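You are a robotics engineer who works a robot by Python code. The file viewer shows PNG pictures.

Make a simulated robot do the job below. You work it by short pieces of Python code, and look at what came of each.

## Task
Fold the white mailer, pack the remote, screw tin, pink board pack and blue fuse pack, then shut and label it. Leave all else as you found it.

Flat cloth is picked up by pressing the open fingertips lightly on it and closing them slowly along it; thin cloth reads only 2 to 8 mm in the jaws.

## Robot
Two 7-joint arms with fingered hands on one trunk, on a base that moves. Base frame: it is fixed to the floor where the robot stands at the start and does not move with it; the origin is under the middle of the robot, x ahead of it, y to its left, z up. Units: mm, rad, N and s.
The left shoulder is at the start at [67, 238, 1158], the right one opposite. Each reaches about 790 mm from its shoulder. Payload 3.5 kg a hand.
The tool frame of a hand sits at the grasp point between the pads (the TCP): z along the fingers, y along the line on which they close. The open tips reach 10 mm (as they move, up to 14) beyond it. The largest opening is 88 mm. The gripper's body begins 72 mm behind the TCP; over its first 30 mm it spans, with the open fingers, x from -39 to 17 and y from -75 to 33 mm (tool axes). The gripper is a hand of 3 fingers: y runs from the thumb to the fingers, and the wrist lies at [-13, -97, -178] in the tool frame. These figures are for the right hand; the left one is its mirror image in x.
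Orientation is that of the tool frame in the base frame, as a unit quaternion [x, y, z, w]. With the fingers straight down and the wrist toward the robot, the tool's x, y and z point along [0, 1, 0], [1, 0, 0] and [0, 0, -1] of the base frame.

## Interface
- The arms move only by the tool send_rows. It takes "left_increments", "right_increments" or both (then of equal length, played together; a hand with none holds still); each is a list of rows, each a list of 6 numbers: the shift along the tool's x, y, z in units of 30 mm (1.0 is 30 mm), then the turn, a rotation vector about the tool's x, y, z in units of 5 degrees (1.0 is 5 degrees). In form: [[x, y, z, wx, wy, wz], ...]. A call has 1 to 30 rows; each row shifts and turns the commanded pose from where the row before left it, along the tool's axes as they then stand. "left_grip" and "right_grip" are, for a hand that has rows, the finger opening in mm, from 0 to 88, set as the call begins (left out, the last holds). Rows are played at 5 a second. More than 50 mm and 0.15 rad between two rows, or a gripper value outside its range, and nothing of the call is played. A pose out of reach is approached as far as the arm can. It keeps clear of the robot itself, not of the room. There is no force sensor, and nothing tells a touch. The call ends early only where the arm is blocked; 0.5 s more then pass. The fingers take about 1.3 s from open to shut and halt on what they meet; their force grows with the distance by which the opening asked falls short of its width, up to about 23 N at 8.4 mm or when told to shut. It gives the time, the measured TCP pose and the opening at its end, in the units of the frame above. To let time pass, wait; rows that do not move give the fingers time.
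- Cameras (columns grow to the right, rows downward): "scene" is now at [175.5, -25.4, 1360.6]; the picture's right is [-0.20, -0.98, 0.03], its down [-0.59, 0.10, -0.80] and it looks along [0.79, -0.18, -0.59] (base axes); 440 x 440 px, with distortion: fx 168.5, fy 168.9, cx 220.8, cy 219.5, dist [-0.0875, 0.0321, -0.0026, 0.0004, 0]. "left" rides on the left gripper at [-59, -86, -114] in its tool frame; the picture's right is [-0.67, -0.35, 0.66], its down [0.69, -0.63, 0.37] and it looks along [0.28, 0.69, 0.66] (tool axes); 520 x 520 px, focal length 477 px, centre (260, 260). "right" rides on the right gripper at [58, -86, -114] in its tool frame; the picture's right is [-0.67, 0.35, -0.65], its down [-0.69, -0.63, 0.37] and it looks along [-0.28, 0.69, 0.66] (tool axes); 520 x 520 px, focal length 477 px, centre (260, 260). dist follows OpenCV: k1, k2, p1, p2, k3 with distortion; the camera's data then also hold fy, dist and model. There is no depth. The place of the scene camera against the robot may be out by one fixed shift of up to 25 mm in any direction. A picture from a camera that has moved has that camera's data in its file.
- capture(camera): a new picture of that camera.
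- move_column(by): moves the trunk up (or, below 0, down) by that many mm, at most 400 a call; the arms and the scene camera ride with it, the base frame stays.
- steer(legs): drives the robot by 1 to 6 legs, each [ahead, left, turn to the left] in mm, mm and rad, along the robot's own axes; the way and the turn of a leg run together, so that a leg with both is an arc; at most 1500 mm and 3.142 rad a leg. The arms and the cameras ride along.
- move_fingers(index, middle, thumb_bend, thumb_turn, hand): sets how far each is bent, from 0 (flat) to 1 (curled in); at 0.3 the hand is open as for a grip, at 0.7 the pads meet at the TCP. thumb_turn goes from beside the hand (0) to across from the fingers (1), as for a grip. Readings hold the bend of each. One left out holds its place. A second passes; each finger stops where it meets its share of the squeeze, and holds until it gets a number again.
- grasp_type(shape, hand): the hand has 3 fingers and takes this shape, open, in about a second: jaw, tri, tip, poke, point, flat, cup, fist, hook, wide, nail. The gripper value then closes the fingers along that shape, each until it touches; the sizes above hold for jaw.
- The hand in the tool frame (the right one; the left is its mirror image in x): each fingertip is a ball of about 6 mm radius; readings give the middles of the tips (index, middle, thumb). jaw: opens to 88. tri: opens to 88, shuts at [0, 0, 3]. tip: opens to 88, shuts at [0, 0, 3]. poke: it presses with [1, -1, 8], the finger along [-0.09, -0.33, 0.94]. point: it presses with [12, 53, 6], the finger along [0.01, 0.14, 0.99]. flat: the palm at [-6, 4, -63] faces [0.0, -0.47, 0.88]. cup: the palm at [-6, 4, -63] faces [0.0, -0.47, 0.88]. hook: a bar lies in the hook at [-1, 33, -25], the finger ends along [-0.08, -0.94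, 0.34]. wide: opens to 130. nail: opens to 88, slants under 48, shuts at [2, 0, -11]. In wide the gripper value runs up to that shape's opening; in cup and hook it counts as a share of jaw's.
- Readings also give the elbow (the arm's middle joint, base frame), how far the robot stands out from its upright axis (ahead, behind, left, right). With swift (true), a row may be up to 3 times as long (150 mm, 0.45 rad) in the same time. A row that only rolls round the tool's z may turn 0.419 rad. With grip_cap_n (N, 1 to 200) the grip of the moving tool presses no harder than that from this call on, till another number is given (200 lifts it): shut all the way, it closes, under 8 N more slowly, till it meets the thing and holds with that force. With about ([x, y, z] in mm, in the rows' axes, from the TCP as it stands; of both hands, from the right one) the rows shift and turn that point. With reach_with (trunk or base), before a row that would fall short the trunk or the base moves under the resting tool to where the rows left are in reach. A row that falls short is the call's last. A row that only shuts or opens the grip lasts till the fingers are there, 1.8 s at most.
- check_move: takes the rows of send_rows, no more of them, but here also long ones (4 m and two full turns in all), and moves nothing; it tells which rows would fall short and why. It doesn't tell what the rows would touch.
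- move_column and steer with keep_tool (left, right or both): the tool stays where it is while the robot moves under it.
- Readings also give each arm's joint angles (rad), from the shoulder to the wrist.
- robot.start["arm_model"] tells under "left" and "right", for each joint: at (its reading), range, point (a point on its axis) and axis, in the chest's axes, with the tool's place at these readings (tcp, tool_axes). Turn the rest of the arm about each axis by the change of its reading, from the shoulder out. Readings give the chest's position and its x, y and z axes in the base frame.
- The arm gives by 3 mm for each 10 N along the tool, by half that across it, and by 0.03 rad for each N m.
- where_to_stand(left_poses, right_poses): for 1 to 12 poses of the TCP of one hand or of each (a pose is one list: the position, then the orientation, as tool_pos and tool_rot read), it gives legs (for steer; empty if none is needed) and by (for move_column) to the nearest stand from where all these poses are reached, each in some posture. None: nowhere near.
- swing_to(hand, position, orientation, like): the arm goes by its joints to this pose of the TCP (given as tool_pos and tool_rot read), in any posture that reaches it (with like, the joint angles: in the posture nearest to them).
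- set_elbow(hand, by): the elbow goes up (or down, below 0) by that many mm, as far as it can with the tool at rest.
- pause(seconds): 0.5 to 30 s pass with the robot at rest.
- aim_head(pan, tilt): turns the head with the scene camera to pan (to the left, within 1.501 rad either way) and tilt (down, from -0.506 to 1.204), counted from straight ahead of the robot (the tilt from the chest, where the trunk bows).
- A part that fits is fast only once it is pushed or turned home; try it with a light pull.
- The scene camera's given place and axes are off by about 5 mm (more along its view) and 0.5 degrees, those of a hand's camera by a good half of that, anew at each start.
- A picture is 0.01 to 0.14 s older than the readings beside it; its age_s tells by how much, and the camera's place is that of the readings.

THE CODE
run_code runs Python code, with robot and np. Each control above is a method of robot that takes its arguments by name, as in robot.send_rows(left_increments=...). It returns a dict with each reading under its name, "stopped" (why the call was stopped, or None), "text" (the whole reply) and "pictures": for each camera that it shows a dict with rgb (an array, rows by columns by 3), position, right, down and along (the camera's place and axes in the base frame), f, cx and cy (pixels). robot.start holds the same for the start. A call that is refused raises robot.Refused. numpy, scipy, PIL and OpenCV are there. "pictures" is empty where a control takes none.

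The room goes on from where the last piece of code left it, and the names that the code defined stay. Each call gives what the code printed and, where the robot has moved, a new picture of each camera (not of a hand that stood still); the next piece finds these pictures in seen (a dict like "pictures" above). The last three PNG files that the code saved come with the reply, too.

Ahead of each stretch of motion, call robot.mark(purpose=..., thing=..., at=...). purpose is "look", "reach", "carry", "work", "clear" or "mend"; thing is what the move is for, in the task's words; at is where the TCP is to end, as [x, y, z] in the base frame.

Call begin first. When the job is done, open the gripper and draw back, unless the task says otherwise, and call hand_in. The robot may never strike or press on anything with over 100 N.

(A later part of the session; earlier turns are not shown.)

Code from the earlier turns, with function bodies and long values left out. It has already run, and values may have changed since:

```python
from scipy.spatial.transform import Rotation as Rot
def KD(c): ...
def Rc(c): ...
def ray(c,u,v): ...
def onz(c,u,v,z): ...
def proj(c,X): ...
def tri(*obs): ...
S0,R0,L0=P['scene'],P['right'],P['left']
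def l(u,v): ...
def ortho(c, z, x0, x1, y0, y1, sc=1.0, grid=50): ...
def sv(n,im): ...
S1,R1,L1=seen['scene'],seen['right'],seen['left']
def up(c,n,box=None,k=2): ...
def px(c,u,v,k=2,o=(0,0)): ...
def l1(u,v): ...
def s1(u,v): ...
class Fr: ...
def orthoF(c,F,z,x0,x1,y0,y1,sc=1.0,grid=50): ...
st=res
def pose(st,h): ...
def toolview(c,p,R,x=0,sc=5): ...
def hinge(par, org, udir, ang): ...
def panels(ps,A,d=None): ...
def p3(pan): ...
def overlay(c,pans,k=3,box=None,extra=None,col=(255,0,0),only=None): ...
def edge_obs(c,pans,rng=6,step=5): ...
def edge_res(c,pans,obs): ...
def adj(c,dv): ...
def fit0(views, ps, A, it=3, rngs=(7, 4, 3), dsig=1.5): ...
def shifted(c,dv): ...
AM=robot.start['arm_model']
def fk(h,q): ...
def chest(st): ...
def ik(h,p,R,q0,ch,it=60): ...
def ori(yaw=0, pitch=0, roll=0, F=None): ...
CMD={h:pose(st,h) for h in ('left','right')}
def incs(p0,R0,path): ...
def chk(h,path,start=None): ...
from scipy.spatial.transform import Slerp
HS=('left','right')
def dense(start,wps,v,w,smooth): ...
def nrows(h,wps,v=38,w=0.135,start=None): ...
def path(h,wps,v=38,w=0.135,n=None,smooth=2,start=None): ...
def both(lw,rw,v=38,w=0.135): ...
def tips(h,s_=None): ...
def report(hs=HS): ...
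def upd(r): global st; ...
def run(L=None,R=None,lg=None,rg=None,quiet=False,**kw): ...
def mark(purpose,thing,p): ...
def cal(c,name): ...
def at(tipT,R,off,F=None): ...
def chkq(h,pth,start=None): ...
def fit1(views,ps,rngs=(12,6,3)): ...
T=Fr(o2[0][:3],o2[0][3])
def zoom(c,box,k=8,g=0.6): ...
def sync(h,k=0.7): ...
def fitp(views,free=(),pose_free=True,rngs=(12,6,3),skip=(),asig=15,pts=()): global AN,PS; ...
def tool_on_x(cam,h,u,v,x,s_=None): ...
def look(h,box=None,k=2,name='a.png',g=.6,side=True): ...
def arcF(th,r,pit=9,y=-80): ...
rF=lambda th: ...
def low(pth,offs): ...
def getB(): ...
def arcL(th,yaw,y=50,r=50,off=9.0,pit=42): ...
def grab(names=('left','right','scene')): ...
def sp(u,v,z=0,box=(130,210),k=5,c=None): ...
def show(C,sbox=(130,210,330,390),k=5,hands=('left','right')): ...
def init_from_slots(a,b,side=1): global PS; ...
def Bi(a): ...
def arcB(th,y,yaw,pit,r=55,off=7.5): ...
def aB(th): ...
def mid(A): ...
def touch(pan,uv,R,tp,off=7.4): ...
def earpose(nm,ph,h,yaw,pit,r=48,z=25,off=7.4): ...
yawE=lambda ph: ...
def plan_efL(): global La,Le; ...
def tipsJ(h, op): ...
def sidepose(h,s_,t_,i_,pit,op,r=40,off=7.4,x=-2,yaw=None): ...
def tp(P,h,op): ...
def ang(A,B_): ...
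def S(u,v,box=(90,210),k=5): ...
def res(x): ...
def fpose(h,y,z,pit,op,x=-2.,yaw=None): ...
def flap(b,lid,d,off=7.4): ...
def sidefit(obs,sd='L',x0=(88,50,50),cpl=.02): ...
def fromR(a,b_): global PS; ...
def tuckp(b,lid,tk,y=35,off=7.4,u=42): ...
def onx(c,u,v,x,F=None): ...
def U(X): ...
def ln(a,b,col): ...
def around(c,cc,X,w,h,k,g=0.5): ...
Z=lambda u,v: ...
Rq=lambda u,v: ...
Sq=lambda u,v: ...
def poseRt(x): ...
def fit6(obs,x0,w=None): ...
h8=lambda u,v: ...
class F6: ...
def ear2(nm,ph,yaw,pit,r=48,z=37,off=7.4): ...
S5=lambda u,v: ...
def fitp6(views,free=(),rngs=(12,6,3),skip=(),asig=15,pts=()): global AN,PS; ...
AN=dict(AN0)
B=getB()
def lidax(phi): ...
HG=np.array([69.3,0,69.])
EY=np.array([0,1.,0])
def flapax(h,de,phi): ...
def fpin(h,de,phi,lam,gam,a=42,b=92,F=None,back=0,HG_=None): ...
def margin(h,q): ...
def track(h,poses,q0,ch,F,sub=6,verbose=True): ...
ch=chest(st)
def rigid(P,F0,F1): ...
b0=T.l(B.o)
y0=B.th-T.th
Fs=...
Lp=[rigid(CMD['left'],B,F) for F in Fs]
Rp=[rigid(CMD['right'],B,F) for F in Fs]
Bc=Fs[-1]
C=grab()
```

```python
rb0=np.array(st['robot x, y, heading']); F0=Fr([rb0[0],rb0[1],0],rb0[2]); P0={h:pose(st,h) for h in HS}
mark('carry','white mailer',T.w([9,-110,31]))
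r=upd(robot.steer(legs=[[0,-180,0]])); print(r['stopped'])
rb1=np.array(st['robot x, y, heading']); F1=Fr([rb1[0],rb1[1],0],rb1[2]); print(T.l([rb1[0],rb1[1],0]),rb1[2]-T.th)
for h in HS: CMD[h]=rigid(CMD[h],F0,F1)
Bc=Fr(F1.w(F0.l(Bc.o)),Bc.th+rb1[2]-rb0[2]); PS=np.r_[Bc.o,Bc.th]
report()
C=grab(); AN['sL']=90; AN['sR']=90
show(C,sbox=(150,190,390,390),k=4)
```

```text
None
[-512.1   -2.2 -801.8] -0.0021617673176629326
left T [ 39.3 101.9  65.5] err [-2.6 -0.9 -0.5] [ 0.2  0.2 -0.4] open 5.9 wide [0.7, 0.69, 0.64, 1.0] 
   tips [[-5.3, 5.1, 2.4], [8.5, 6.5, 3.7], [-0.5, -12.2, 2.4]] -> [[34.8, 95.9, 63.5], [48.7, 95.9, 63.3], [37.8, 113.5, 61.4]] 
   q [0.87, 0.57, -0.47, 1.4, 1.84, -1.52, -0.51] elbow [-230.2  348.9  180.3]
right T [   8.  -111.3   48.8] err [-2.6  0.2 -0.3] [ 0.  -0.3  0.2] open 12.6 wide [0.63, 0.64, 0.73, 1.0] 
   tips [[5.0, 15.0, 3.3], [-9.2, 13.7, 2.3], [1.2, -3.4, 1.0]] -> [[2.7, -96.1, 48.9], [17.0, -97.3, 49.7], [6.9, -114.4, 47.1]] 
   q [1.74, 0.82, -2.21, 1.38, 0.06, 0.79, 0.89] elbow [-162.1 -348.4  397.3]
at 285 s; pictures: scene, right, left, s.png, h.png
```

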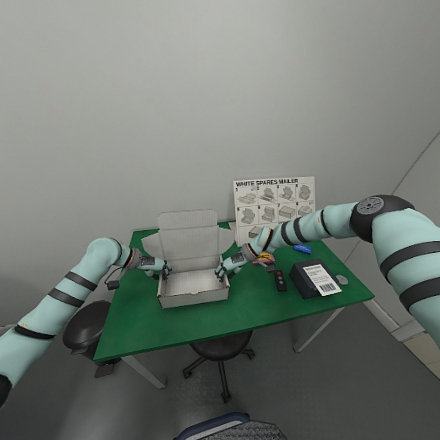

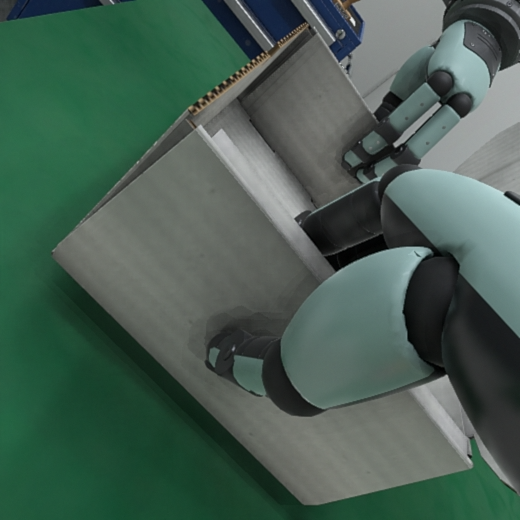

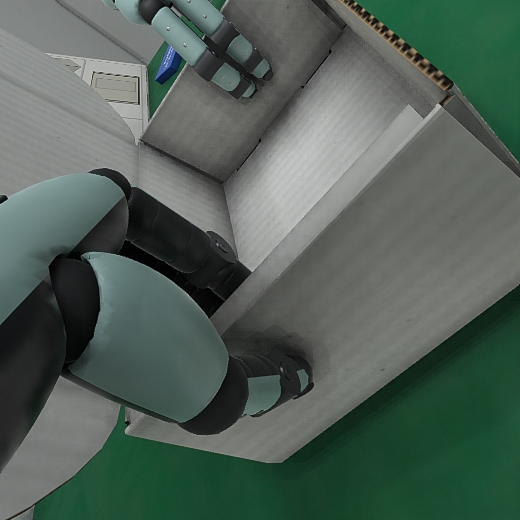

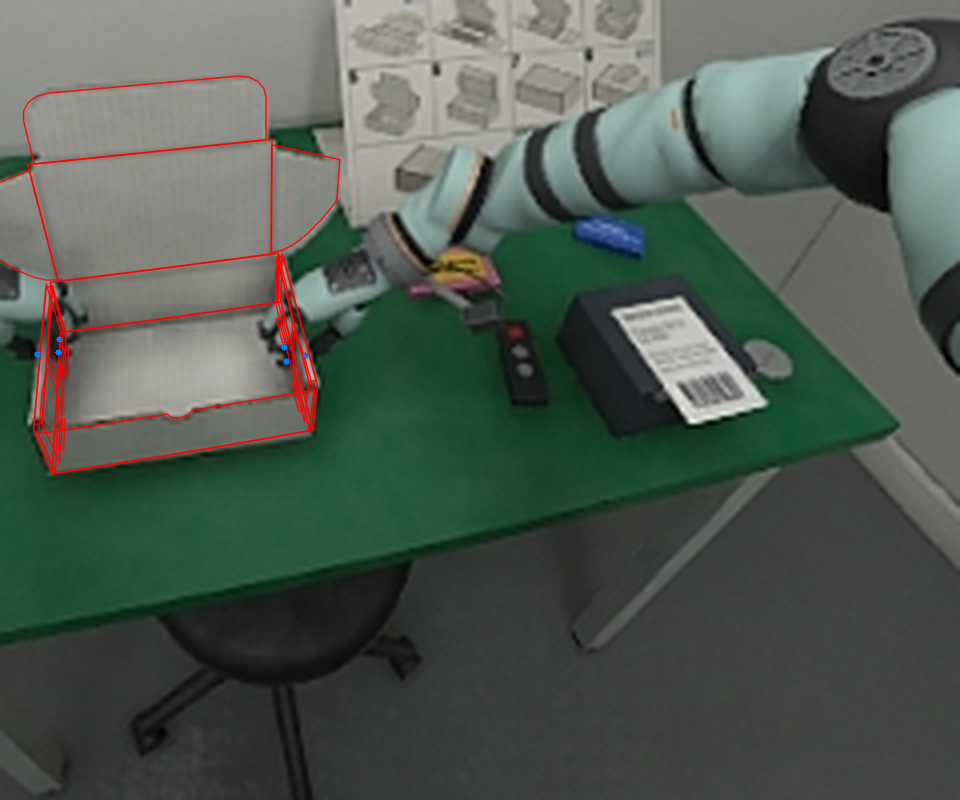

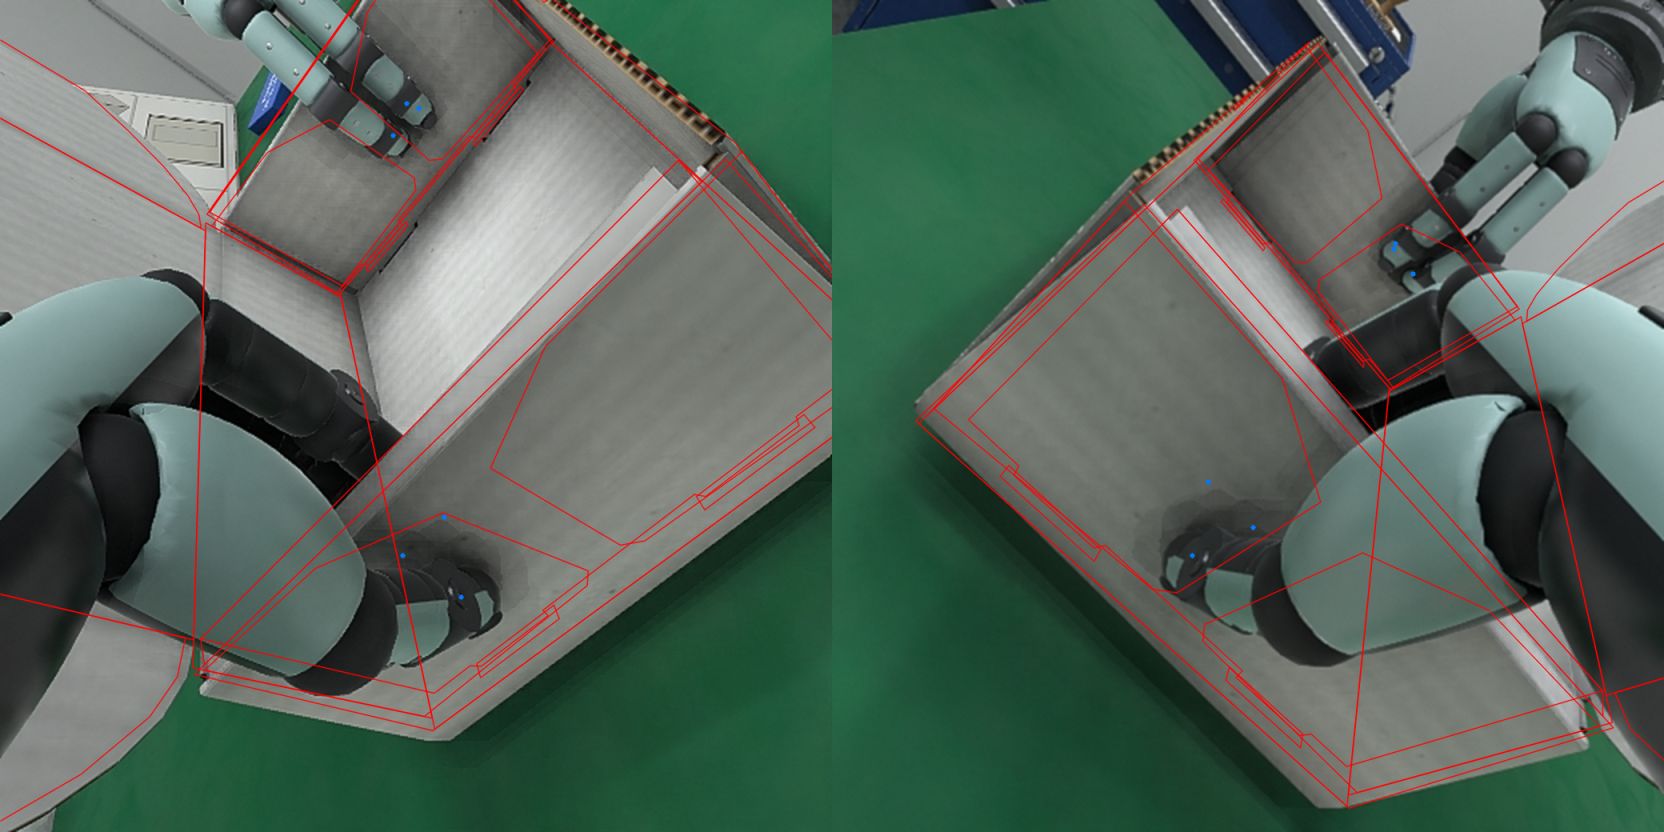

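```python
for h in HS: CMD[h]=(CMD[h][0]+T.R@np.array([-2.5,0.3,0]),CMD[h][1])
dn=lambda h,ds:[(CMD[h][0]+np.array([0,0,-d]),CMD[h][1]) for d in ds]
run(dn('left',(8,15,19,19.6)),dn('right',(7.5,14,17.5,18)),quiet=True)
mark('clear','white mailer',CMD['right'][0])
run([CMD['left']],[CMD['right']],lg=32,rg=36,grip_cap_n=200)
C=grab(); PS=np.r_[T.w([19,-1,0]),T.th-0.002]
cams=fitp([(C['scene'],'scene'),(C['left'],'left'),(C['right'],'right')],free=('sR','sL','f','lid','b'),skip=('tL','iL','efL','ebL','slotL0','slotL1','tR','efR','ebR'),rngs=(10,5,3))
B=getB()
show(C,sbox=(130,190,290,330),k=6)
sv('a.png',np.hstack([zoom(C['left'],(200,10,370,190),4,0.55),zoom(C['right'],(210,40,380,220),4,0.55)]))
```

```text
t 287.3
left T [ 38.1 102.9  46.4] err [-1.4 -0.2  0. ] [ 0.2  0.  -0.2] open 32.0 wide [0.56, 0.55, 0.55, 1.0] 
   tips [[-5.9, 21.5, 3.1], [10.6, 21.5, 2.8], [-0.3, -22.6, 2.7]] -> [[34.7, 80.7, 45.9], [51.0, 82.6, 47.3], [35.6, 124.8, 40.6]] 
   q [0.84, 0.55, -0.47, 1.36, 1.82, -1.5, -0.56] elbow [-231.7  347.8  174.5]
right T [  10.1 -110.6   31.6] err [2.  0.7 0.5] [-0.1 -0.4  0.1] open 36.1 wide [0.53, 0.53, 0.54, 1.0] 
   tips [[4.7, 23.4, 3.3], [-9.0, 24.1, 3.1], [0.5, -23.1, 2.8]] -> [[5.0, -87.1, 33.6], [18.7, -86.3, 34.0], [10.0, -132.5, 23.7]] 
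   q [1.7, 0.79, -2.2, 1.34, 0.06, 0.79, 0.87] elbow [-158.9 -349.4  383.6]
[(57, 0.22), (24, 0.15), (28, 0.31)] []
pose [18.   1.8  0. ] yaw -0.68 {'sR': (90.8, 0.7), 'sL': (89.9, 0.2), 'f': (88.7, 0.1), 'lid': (3.9, 1.4), 'b': (86.2, 0.8)}
at 287 s; pictures: scene, right, left, s.png, h.png, a.png
```

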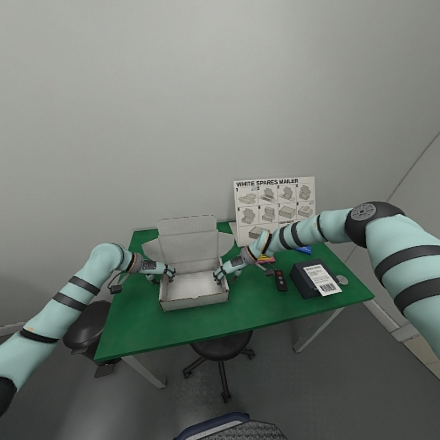

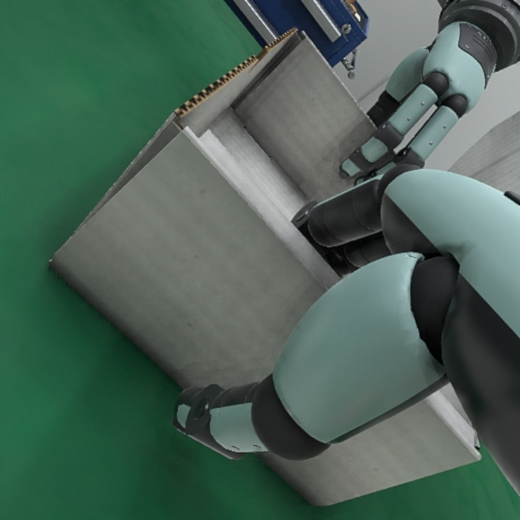

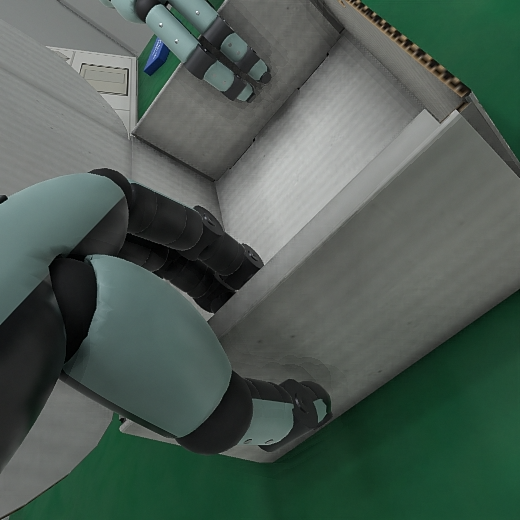

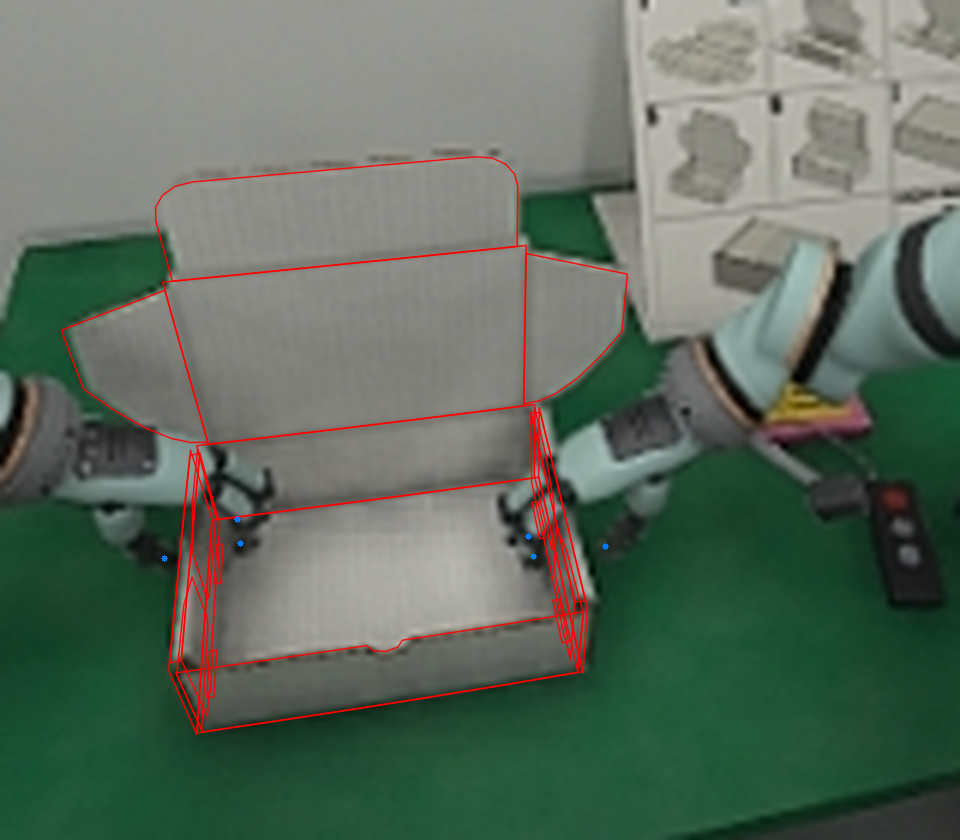

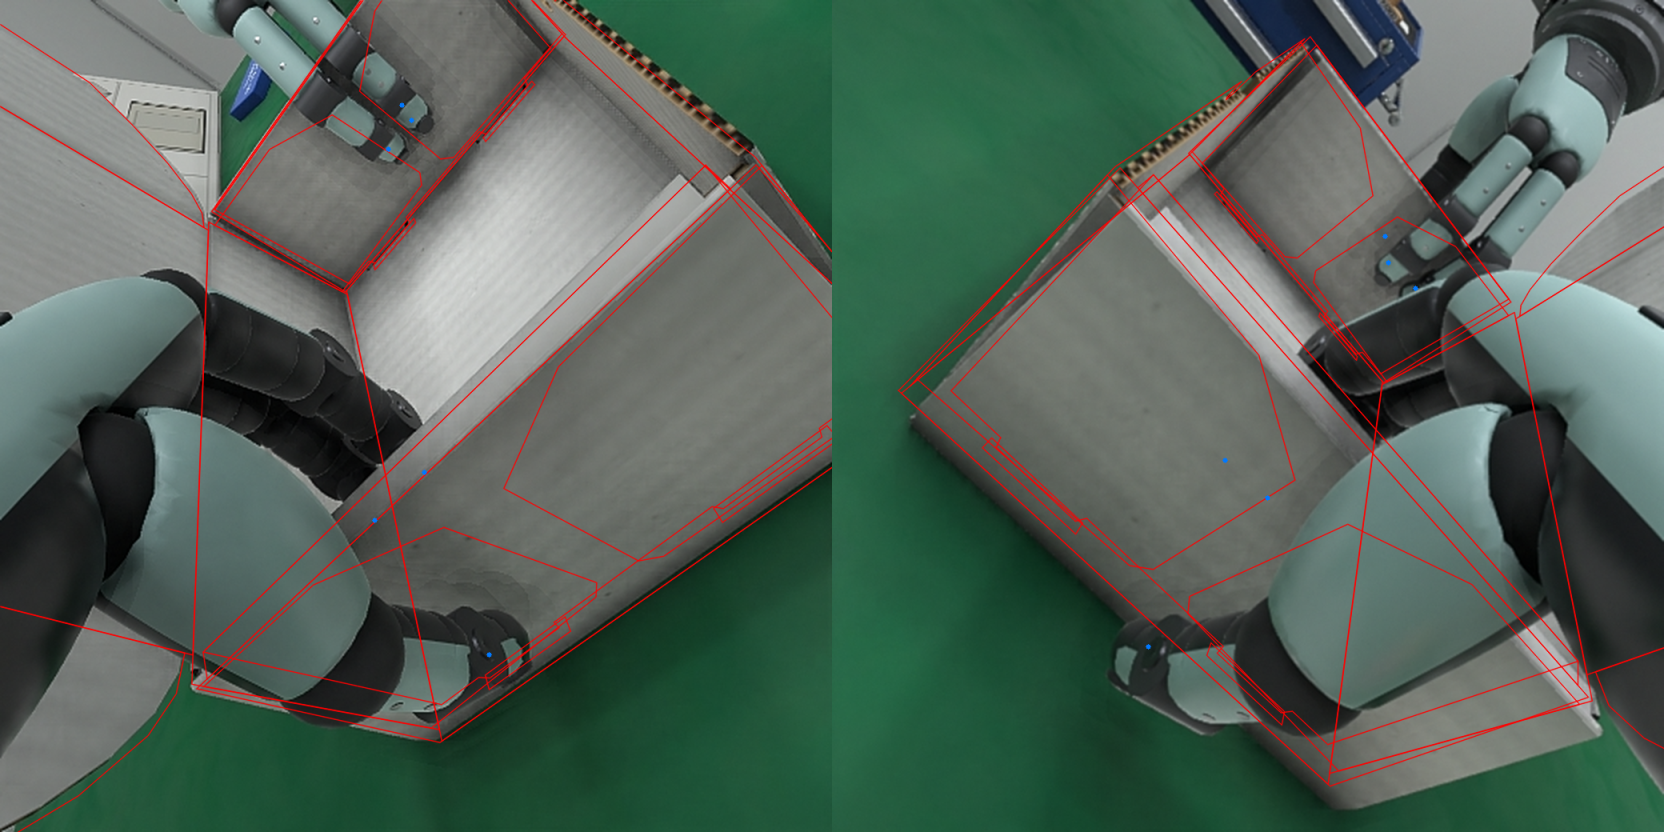

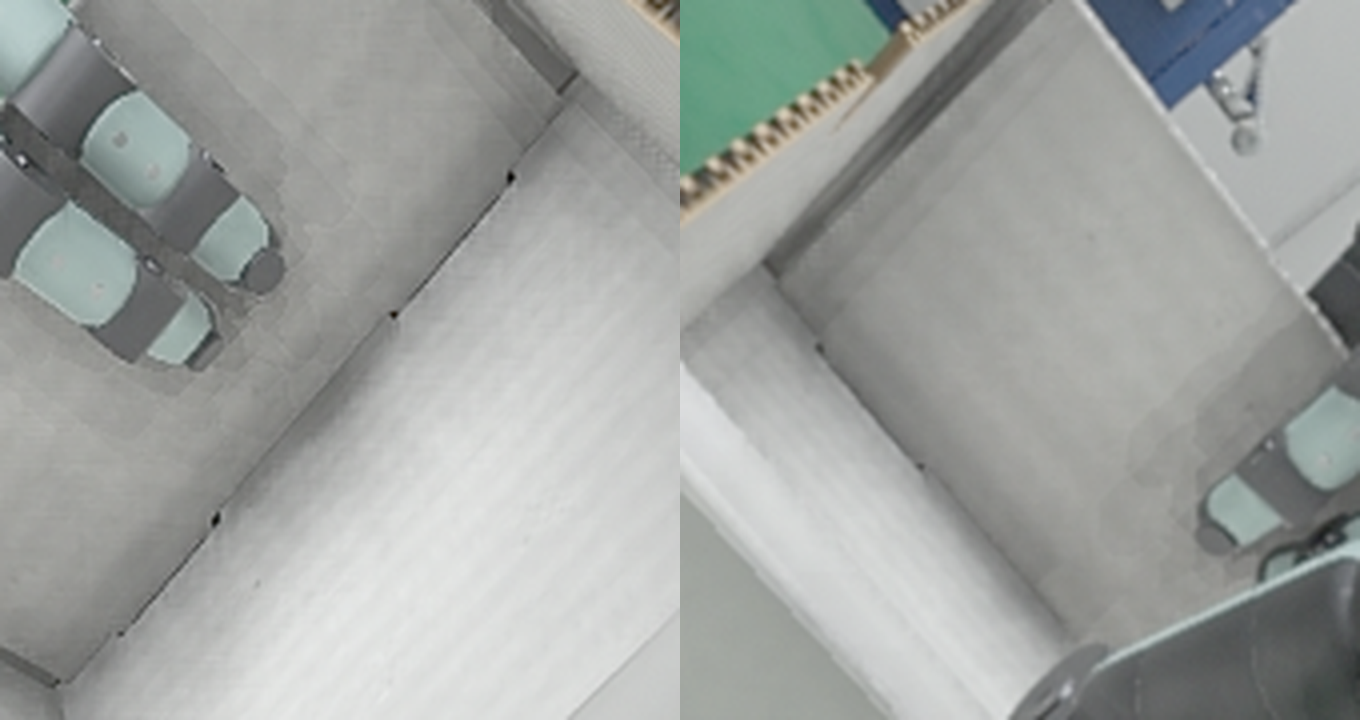

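```python
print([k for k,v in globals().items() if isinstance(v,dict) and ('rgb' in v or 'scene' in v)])
cS=cal(C['scene'],'scene')
sv('a.png',zoom(C['scene'],(255,230,365,310),12,0.6))
for nm in ('R0','R1'):
    c=globals()[nm]; c=c if 'rgb' in c else c['right']; print(nm,c['rgb'].shape,T.l(c['position']))
sv('b.png',np.hstack([zoom(c if 'rgb' in c else c['right'],(0,0,c['rgb'].shape[1],c['rgb'].shape[0]),2,.7) for c in (R0,R1)]))
```

```text
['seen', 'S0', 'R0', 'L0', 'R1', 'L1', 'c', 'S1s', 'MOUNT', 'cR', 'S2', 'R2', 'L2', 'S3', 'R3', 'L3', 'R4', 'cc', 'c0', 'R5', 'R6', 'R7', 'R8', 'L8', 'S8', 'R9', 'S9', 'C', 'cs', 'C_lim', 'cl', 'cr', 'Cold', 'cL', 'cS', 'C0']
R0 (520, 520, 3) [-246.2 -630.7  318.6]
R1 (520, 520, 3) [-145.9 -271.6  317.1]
at 287 s; pictures: a.png
```

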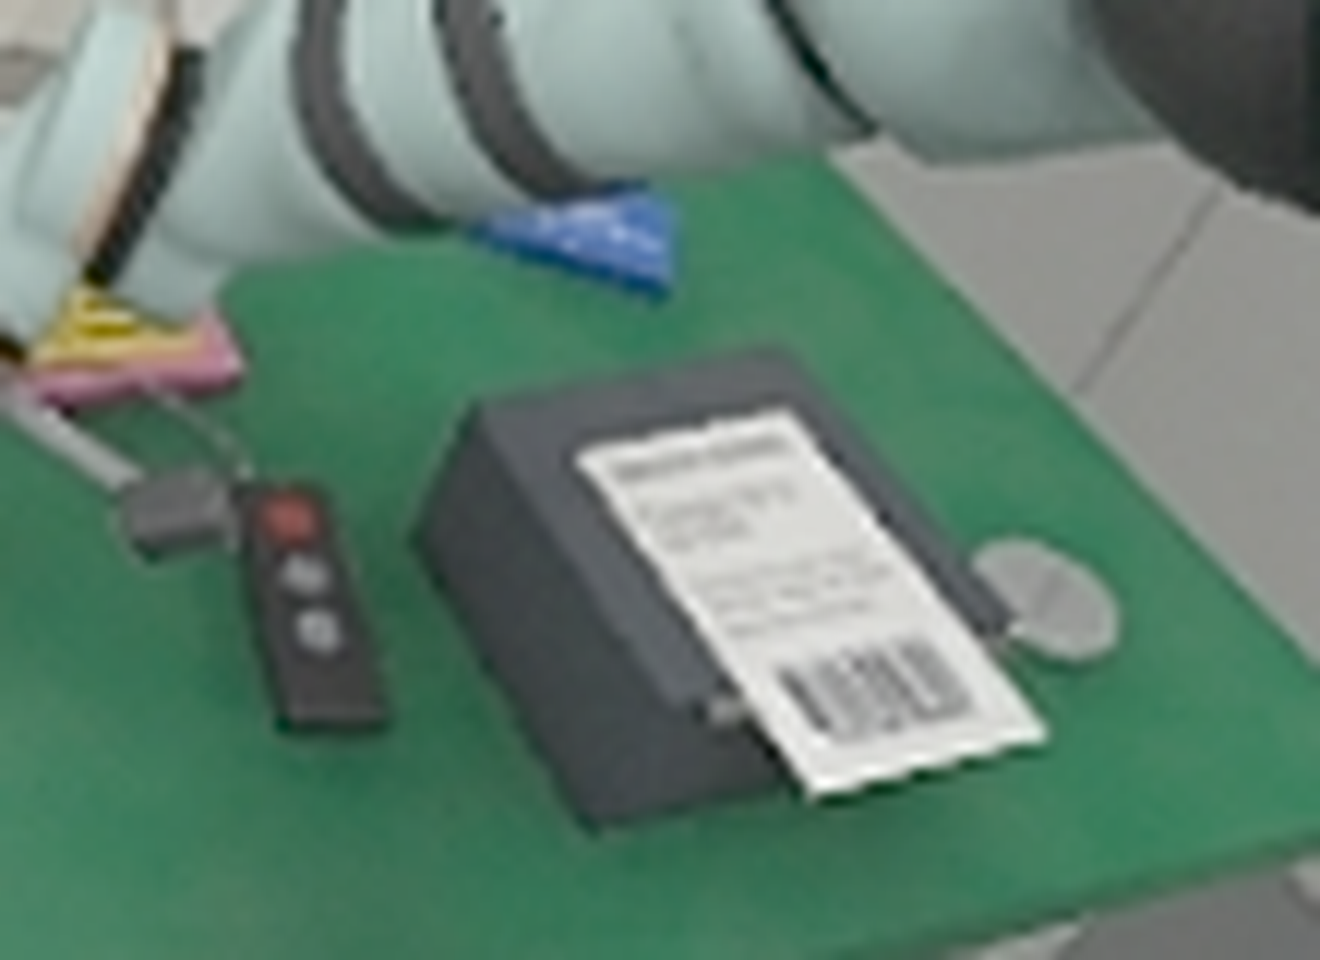

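```python
for nm in ('R0','R1','R2','R3','S0','S1s','S2','S3'):
    c=globals()[nm]; print(nm,c['rgb'].shape,T.l(c['position']).round(0),(T.R.T@np.array(c['along'])).round(2))
sv('a.png',zoom(R0,(0,0,520,520),3,.7)); sv('b.png',zoom(R1,(0,0,520,520),3,.7))
```

```text
R0 (520, 520, 3) [-246. -631.  319.] [ 0.8 -0.1 -0.7]
R1 (520, 520, 3) [-146. -272.  317.] [ 0.7 -0.3 -0.7]
R2 (520, 520, 3) [-363. -251.  117.] [ 0.6  0.7 -0.4]
R3 (520, 520, 3) [-363. -251.  117.] [ 0.6  0.7 -0.4]
S0 (440, 440, 3) [-495. -471.  559.] [ 0.8  0.1 -0.6]
S1s (440, 440, 3) [-324.  -32.  559.] [ 0.8 -0.2 -0.6]
S2 (440, 440, 3) [-340.  -45.  559.] [ 0.8 -0.2 -0.6]
S3 (440, 440, 3) [-341.  -45.  560.] [ 0.8 -0.2 -0.6]
at 287 s; pictures: a.png, b.png
```

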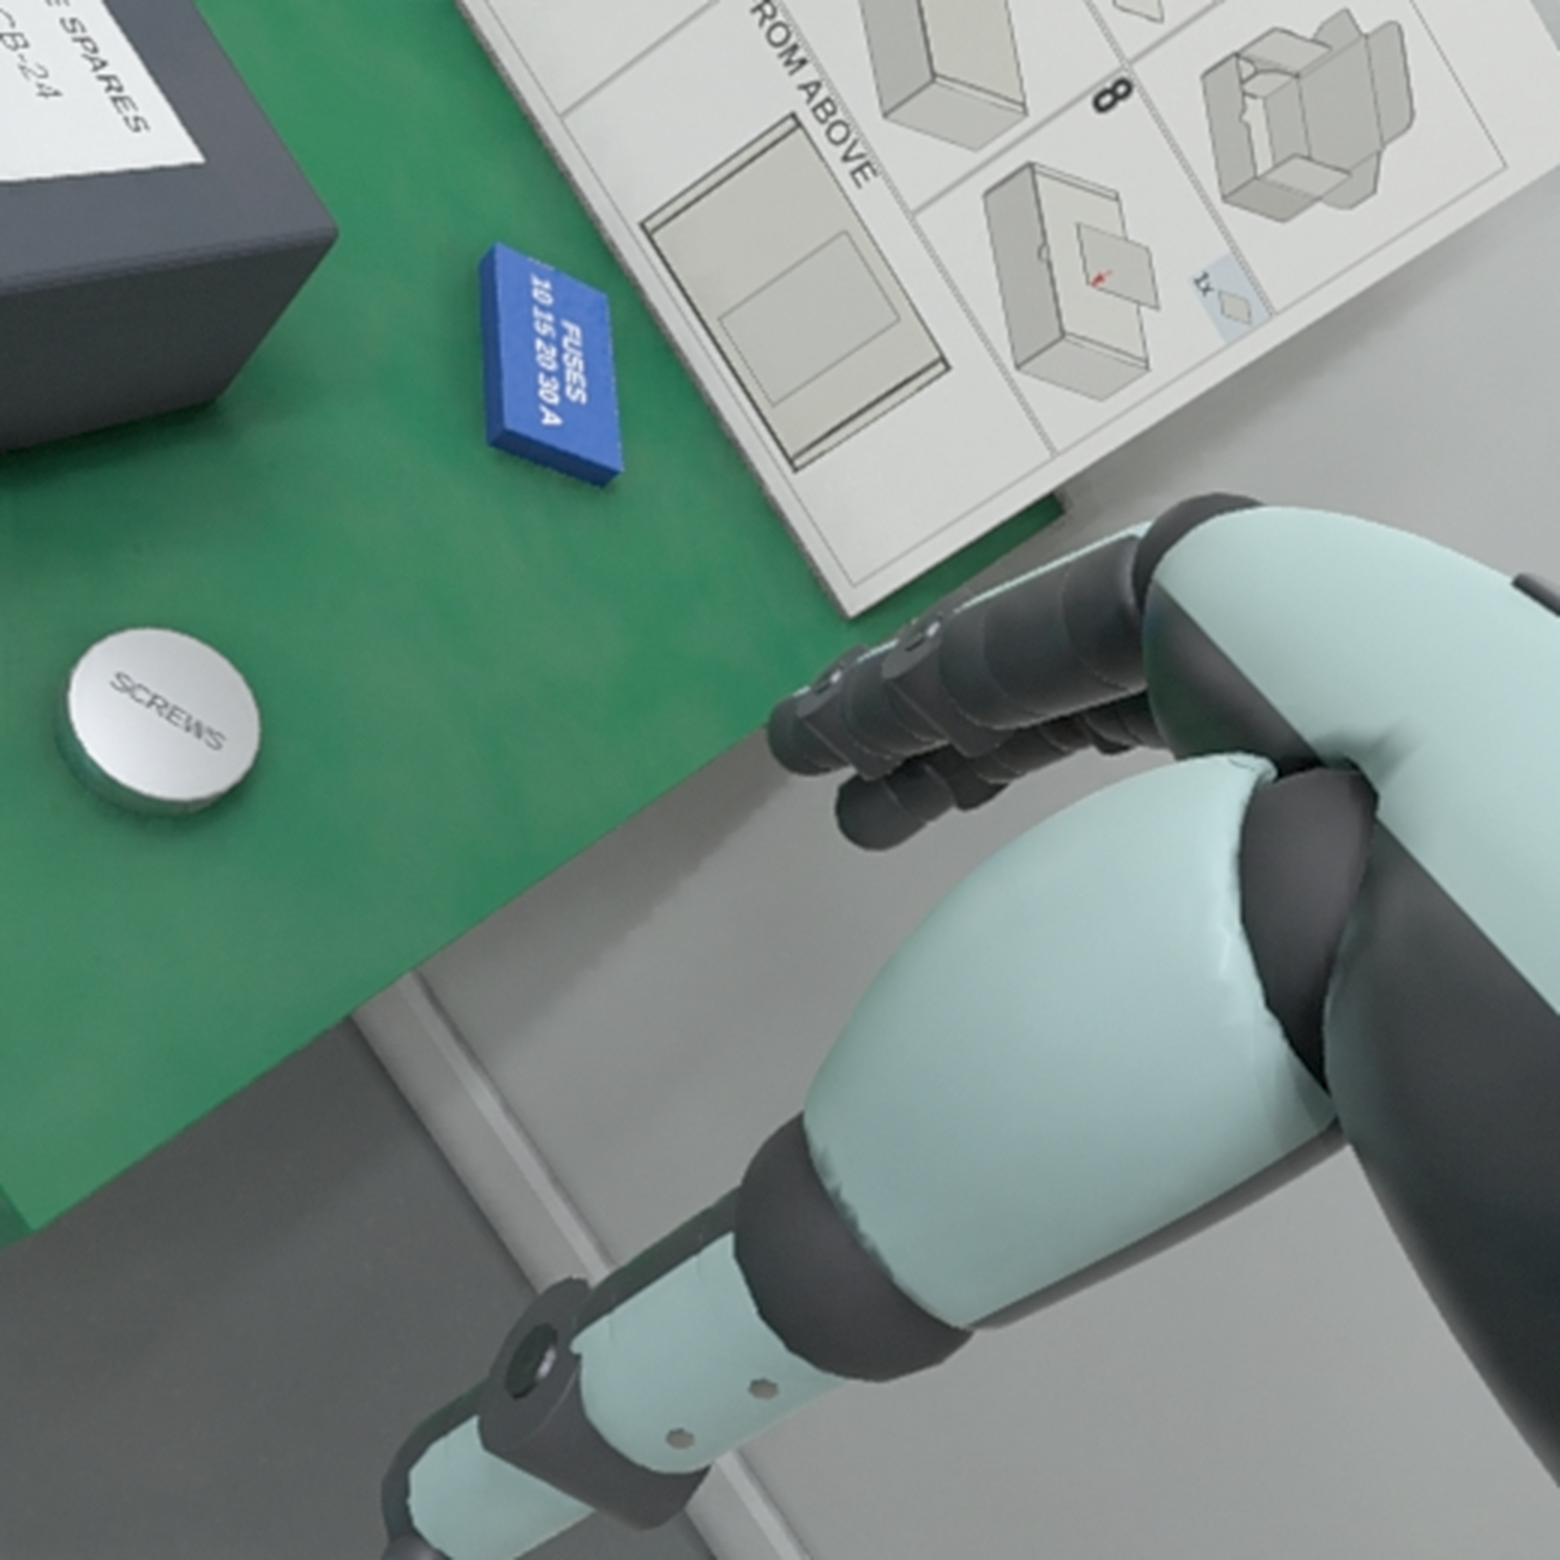

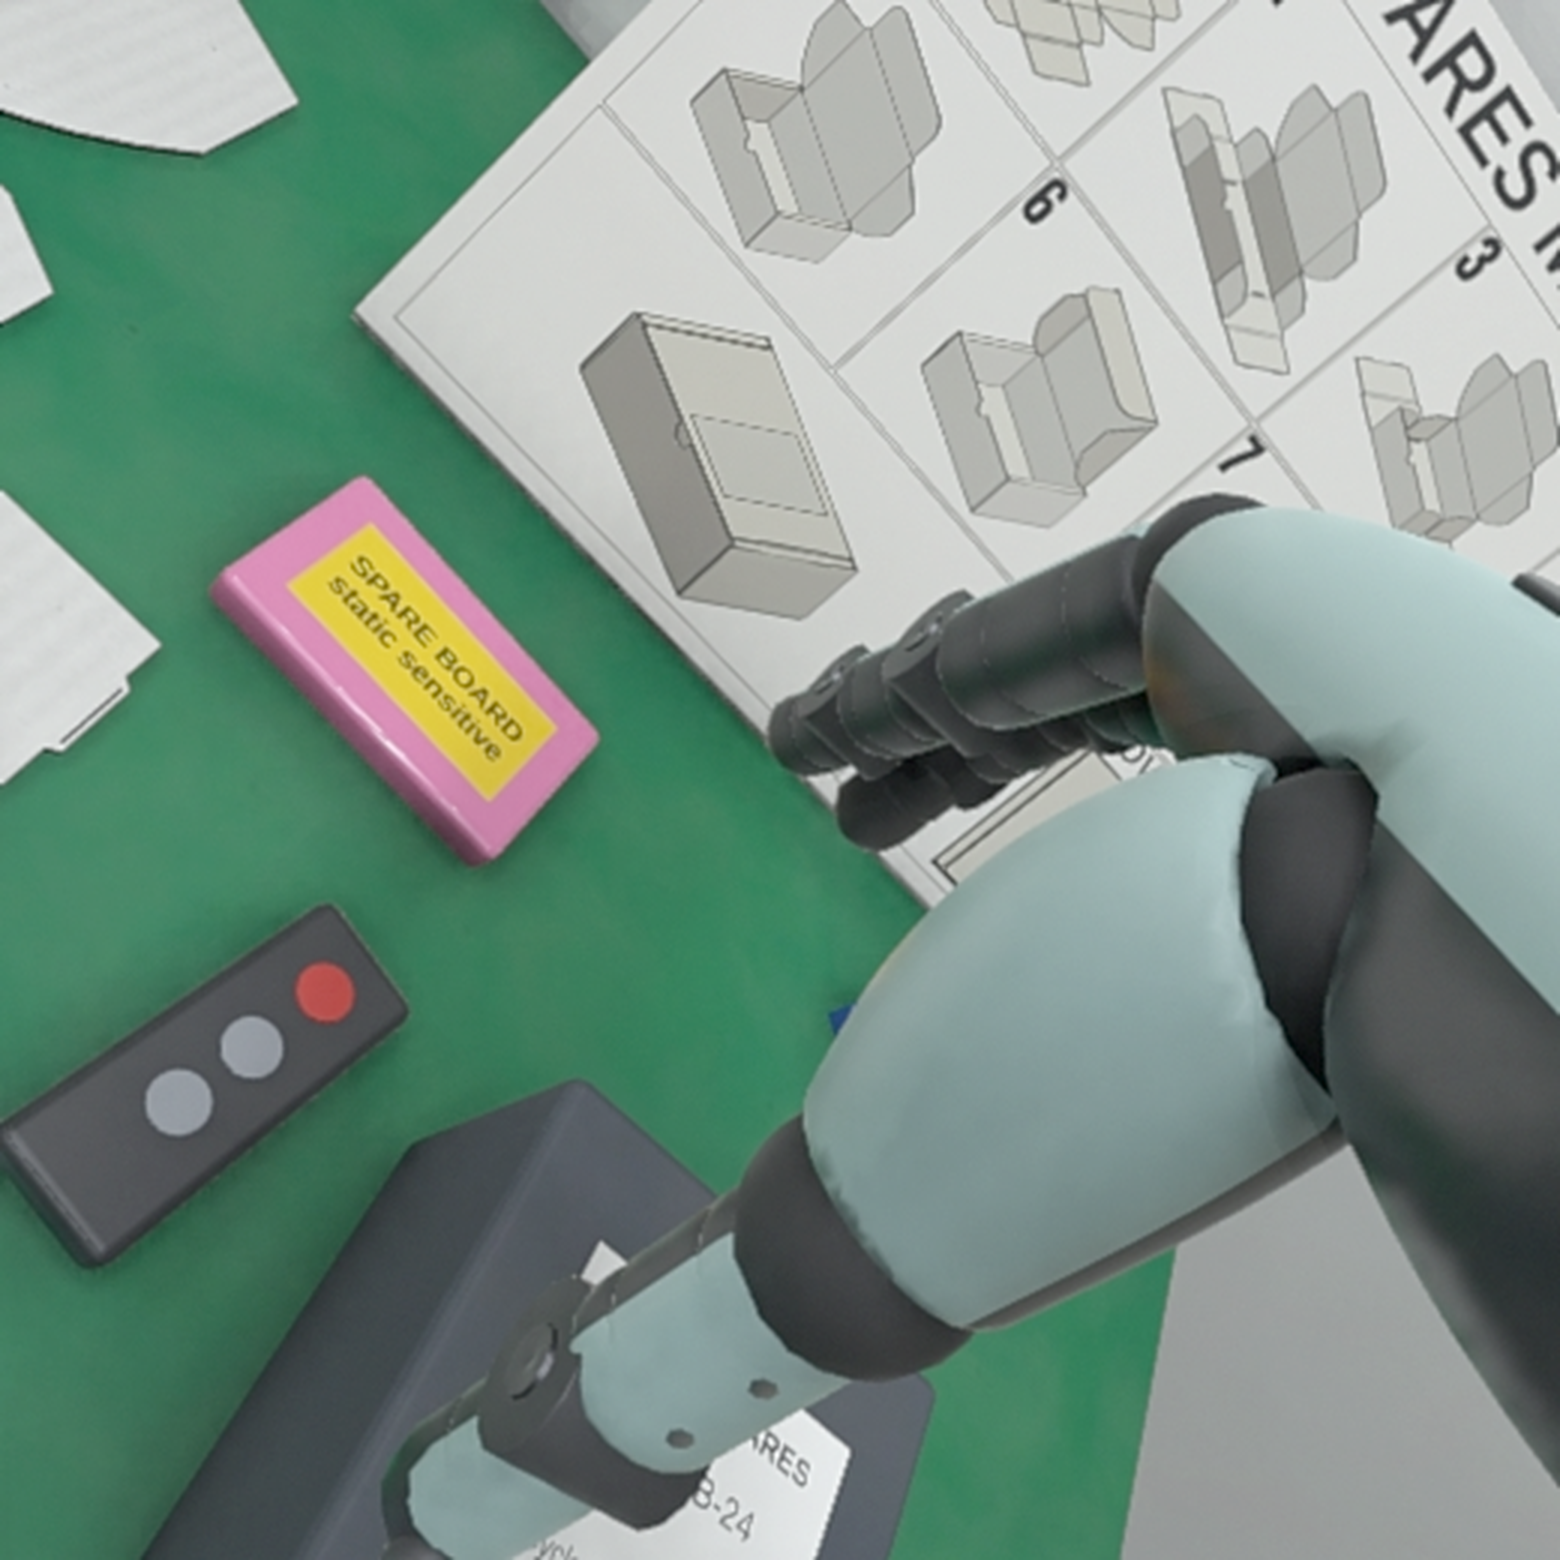

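```python
c0_,c1_=cal(R0,'right'),cal(R1,'right'); cS=cal(C['scene'],'scene')
z3=lambda u,v:((u+.5)/3-.5,(v+.5)/3-.5); zs=lambda u,v:(255+(u+.5)/12-.5,230+(v+.5)/12-.5)
def oz(c,uv,z): return T.l(onz(c,*uv,T.o[2]+z))[:2].round(1)
def hgt(c,top,bot):
    b=onz(c,*bot,T.o[2]-2.5); o,d=ray(c,*top); s=((b-o)[:2]@d[:2])/(d[:2]@d[:2]); return T.l(b).round(1),T.l(o+s*d).round(1)
print('disp far right',hgt(c0_,z3(338,236),z3(215,401)))
print('disp far left',hgt(c1_,z3(580,1078),z3(412,1146)))
X,e=tri((c0_,*z3(338,236)),(c1_,*z3(936,1385)),(cS,*zs(785,342))); print('disp top far right',T.l(X),e)
X,e=tri((c0_,*z3(205,161)),(c1_,*z3(850,1450)),(cS,*zs(790,410))); print('label far right',T.l(X),e)
X,e=tri((c1_,*z3(601,1241)),(cS,*zs(575,455))); print('label far left',T.l(X),e)
zl=T.l(X)[2]
print('label near',oz(cS,zs(810,800),zl),oz(cS,zs(1050,735),zl))
print('disp near left bottom',oz(cS,zs(590,835),-2.5),'far left bottom',oz(cS,zs(410,540),-2.5),'near right top',oz(cS,zs(1015,630),zl))
print('fuse',hgt(c0_,z3(624,471),z3(605,488)),hgt(c0_,z3(506,428),z3(489,445)))
print([oz(c0_,z3(*p),9) for p in [(498,242),(607,293),(624,471),(506,428)]])
print('tin top',[oz(c0_,z3(*p),12) for p in [(68,700),(150,629),(260,725),(180,801)]],'bottom',[oz(c0_,z3(*p),-2.5) for p in [(57,720),(100,797),(165,815)]])
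X,e=tri((c0_,*z3(164,715)),(cS,*zs(1045,597))); print('tin top centre',T.l(X),e)
print('pink top',[oz(c1_,z3(*p),13) for p in [(222,572),(365,473),(603,737),(490,862)]],'bot',[oz(c1_,z3(*p),-2.5) for p in [(209,595),(470,866)]])
print('remote top',[oz(c1_,z3(*p),12) for p in [(0,1128),(333,901),(412,1010),(98,1268)]])
X,e=tri((c1_,*z3(325,992)),(cS,*zs(287,517))); print('red button',T.l(X),e)
X,e=tri((c1_,*z3(179,1102)),(cS,*zs(317,628))); print('grey button',T.l(X),e)
```

```text
disp far right (array([   6.3, -492.5,   -2.5]), array([   6.3, -492.6,   71. ]))
disp far left (array([   6.8, -374.5,   -2.5]), array([   6.8, -374.4,   69.7]))
disp top far right [   8.3 -491.5   69.1] [0.0, 0.4, 0.4]
label far right [ -19.1 -471.1   72.6] [0.8, 0.8, 0.4]
label far left [ -16.7 -397.4   66.9] [0.0, 0.0]
label near [-132.5 -395.7] [-130.9 -475.3]
disp near left bottom [ -99.6 -375.9] far left bottom [   7.4 -375. ] near right top [-100.4 -490.3]
fuse (array([ 123.4, -554.7,   -2.5]), array([ 123.4, -554.6,    8.6])) (array([  87.4, -528.2,   -2.5]), array([  87.3, -528.1,    7.7]))
[array([ 131.6, -468.4]), array([ 167.4, -494.1]), array([ 122.9, -554.7]), array([  85.9, -528.6])]
tin top [array([ -84.9, -556.8]), array([ -58.1, -548.6]), array([ -47.9, -579.9]), array([ -76.4, -587.8])] bottom [array([ -82.2, -556.6]), array([ -84.2, -576.7]), array([ -73.5, -587.1])]
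tin top centre [ -64.4 -567.4    7. ] [0.2, 0.2]
pink top [array([  82.4, -248.1]), array([ 140.1, -252.8]), array([ 132.2, -350.6]), array([  72.7, -345.2])] bot [array([  85.9, -248.9]), array([  78.4, -345.1])]
remote top [array([ -50. , -298.3]), array([  34.4, -320.2]), array([  26.2, -351.3]), array([ -59.8, -329.9])]
red button [  18.8 -333.1    6.1] [0.4, 0.4]
grey button [ -23.  -322.5    7.5] [0.3, 0.3]
at 287 s; pictures: none, as the robot has not moved
```

```python
p,R=pose(st,'right')
a=toolview(cal(C['right'],'right'),p,R,x=0,sc=5)
b=toolview(cal(C['scene'],'scene'),p,R,x=0,sc=5)
sv('a.png',np.vstack([a,b]))
```

```text
at 287 s; pictures: a.png
```

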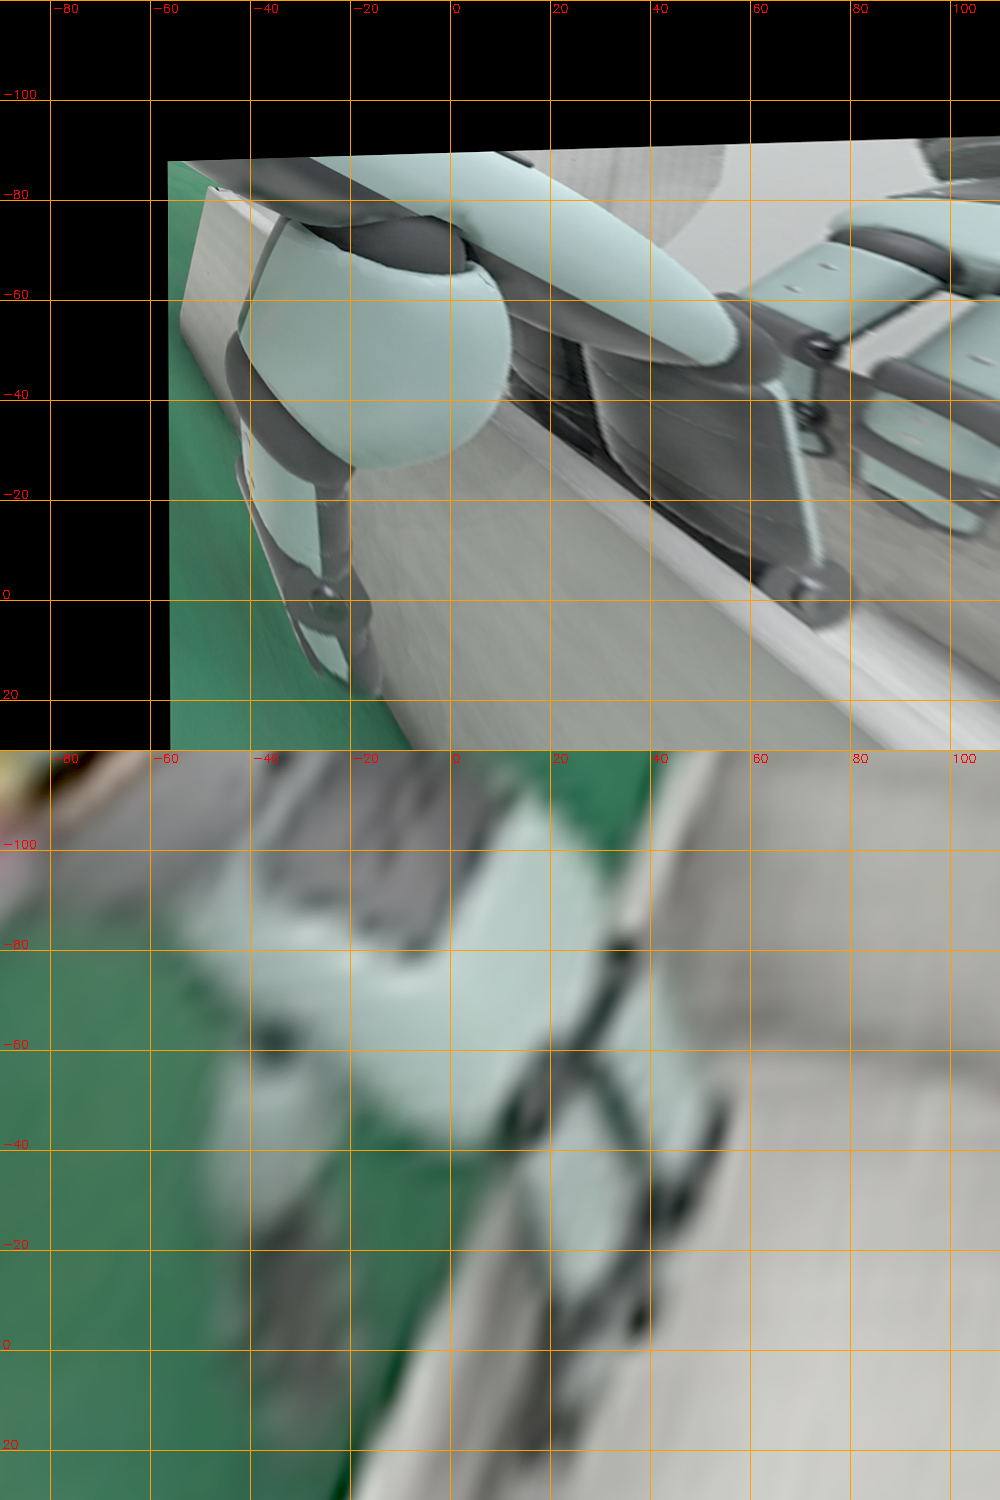

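```python
REM=np.array([-10.5,-325.5]); remyaw=75.7
u_=np.array([np.cos(np.radians(remyaw-90)),np.sin(np.radians(remyaw-90))]); v_=np.array([-u_[1],u_[0]])
Rrem=ori(remyaw,0,-5); g=REM-4*u_+1.0*v_
p,R=CMD['right']
Wr=[(p+np.array([0,0,40.])+T.R@np.array([0,4,0]),R),(B.w([-12,-112,118]),ori(88,8,-2)),(T.w([g[0],g[1]+50,125]),Rrem),(T.w([g[0]+2,g[1]+8,95]),Rrem),(T.w([g[0]+1,g[1]+4,48]),Rrem)]
p,R=CMD['left']
Ph=fpin('left',0,0,0,8,a=10,b=95,back=78)
Rm=Slerp([0,1],Rot.from_matrix([R,Ph[1]]))
Wl=[(p+np.array([0,0,35.]),R),(B.w([15,110,112]),Rm(.08).as_matrix()),(B.w([18,175,150]),Rm(.5).as_matrix()),(B.w([45,200,172]),Rm(.88).as_matrix()),Ph]
Lp,Rp=both(Wl,Wr,v=36)
chkq('left',Lp); chkq('right',Rp)
print(np.round([B.l(q[0]) for q in Lp]).tolist()); print(np.round([T.l(q[0]) for q in Rp]).tolist())
ch=chest(st); track('left',Lp[::3]+[Lp[-1]],st['left_joint angles'],ch,B,sub=2)
```

```text
left 17 every row is in reach
right 17 every row is in reach
[[20.0, 102.0, 66.0], [18.0, 106.0, 95.0], [16.0, 114.0, 112.0], [16.0, 124.0, 120.0], [16.0, 135.0, 126.0], [17.0, 145.0, 132.0], [17.0, 155.0, 138.0], [18.0, 166.0, 144.0], [19.0, 174.0, 150.0], [23.0, 180.0, 154.0], [28.0, 184.0, 158.0], [33.0, 189.0, 162.0], [37.0, 193.0, 166.0], [43.0, 197.0, 170.0], [52.0, 195.0, 172.0], [65.0, 188.0, 174.0], [71.0, 184.0, 175.0]]
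[[8.0, -110.0, 44.0], [8.0, -109.0, 66.0], [7.0, -109.0, 88.0], [5.0, -115.0, 105.0], [3.0, -127.0, 115.0], [1.0, -145.0, 120.0], [-2.0, -167.0, 120.0], [-4.0, -189.0, 121.0], [-7.0, -211.0, 122.0], [-9.0, -232.0, 123.0], [-12.0, -254.0, 123.0], [-13.0, -274.0, 119.0], [-13.0, -293.0, 110.0], [-13.0, -306.0, 95.0], [-13.0, -315.0, 77.0], [-13.0, -319.0, 57.0], [-13.0, -320.0, 48.0]]
   [ 0.9  0.6 -0.5  1.4  1.9 -1.5 -0.5] err 0 0 elb [-250.  345.  181.] wr [  6. 223. 228.] cam [-58. 194. 163.]
   [ 0.9  0.7 -0.4  1.4  2.  -1.5 -0.3] err 0 0 elb [-255.  371.  195.] wr [  7. 271. 260.] cam [-60. 220. 214.]
   [ 0.8  0.7 -0.3  1.4  2.2 -1.5 -0.1] err 0 0 elb [-272.  390.  190.] wr [  3. 328. 245.] cam [-58. 256. 227.]
   [ 0.7  0.7 -0.2  1.3  2.3 -1.4  0. ] err 0 0 elb [-291.  403.  183.] wr [ -9. 367. 225.] cam [-54. 284. 238.]
   [ 0.7  0.7 -0.2  1.3  2.3 -1.2  0.2] err 0 0 elb [-306.  407.  172.] wr [-22. 383. 205.] cam [-43. 298. 244.]
   [ 0.6  0.7 -0.2  1.4  2.3 -0.9  0.5] err 0 0 elb [-311.  403.  163.] wr [-27. 368. 189.] cam [-20. 293. 248.]
   [ 0.6  0.7 -0.2  1.4  2.2 -0.9  0.5] err 0 0 elb [-310.  401.  163.] wr [-26. 362. 187.] cam [-15. 289. 248.]
at 287 s; pictures: scene
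```

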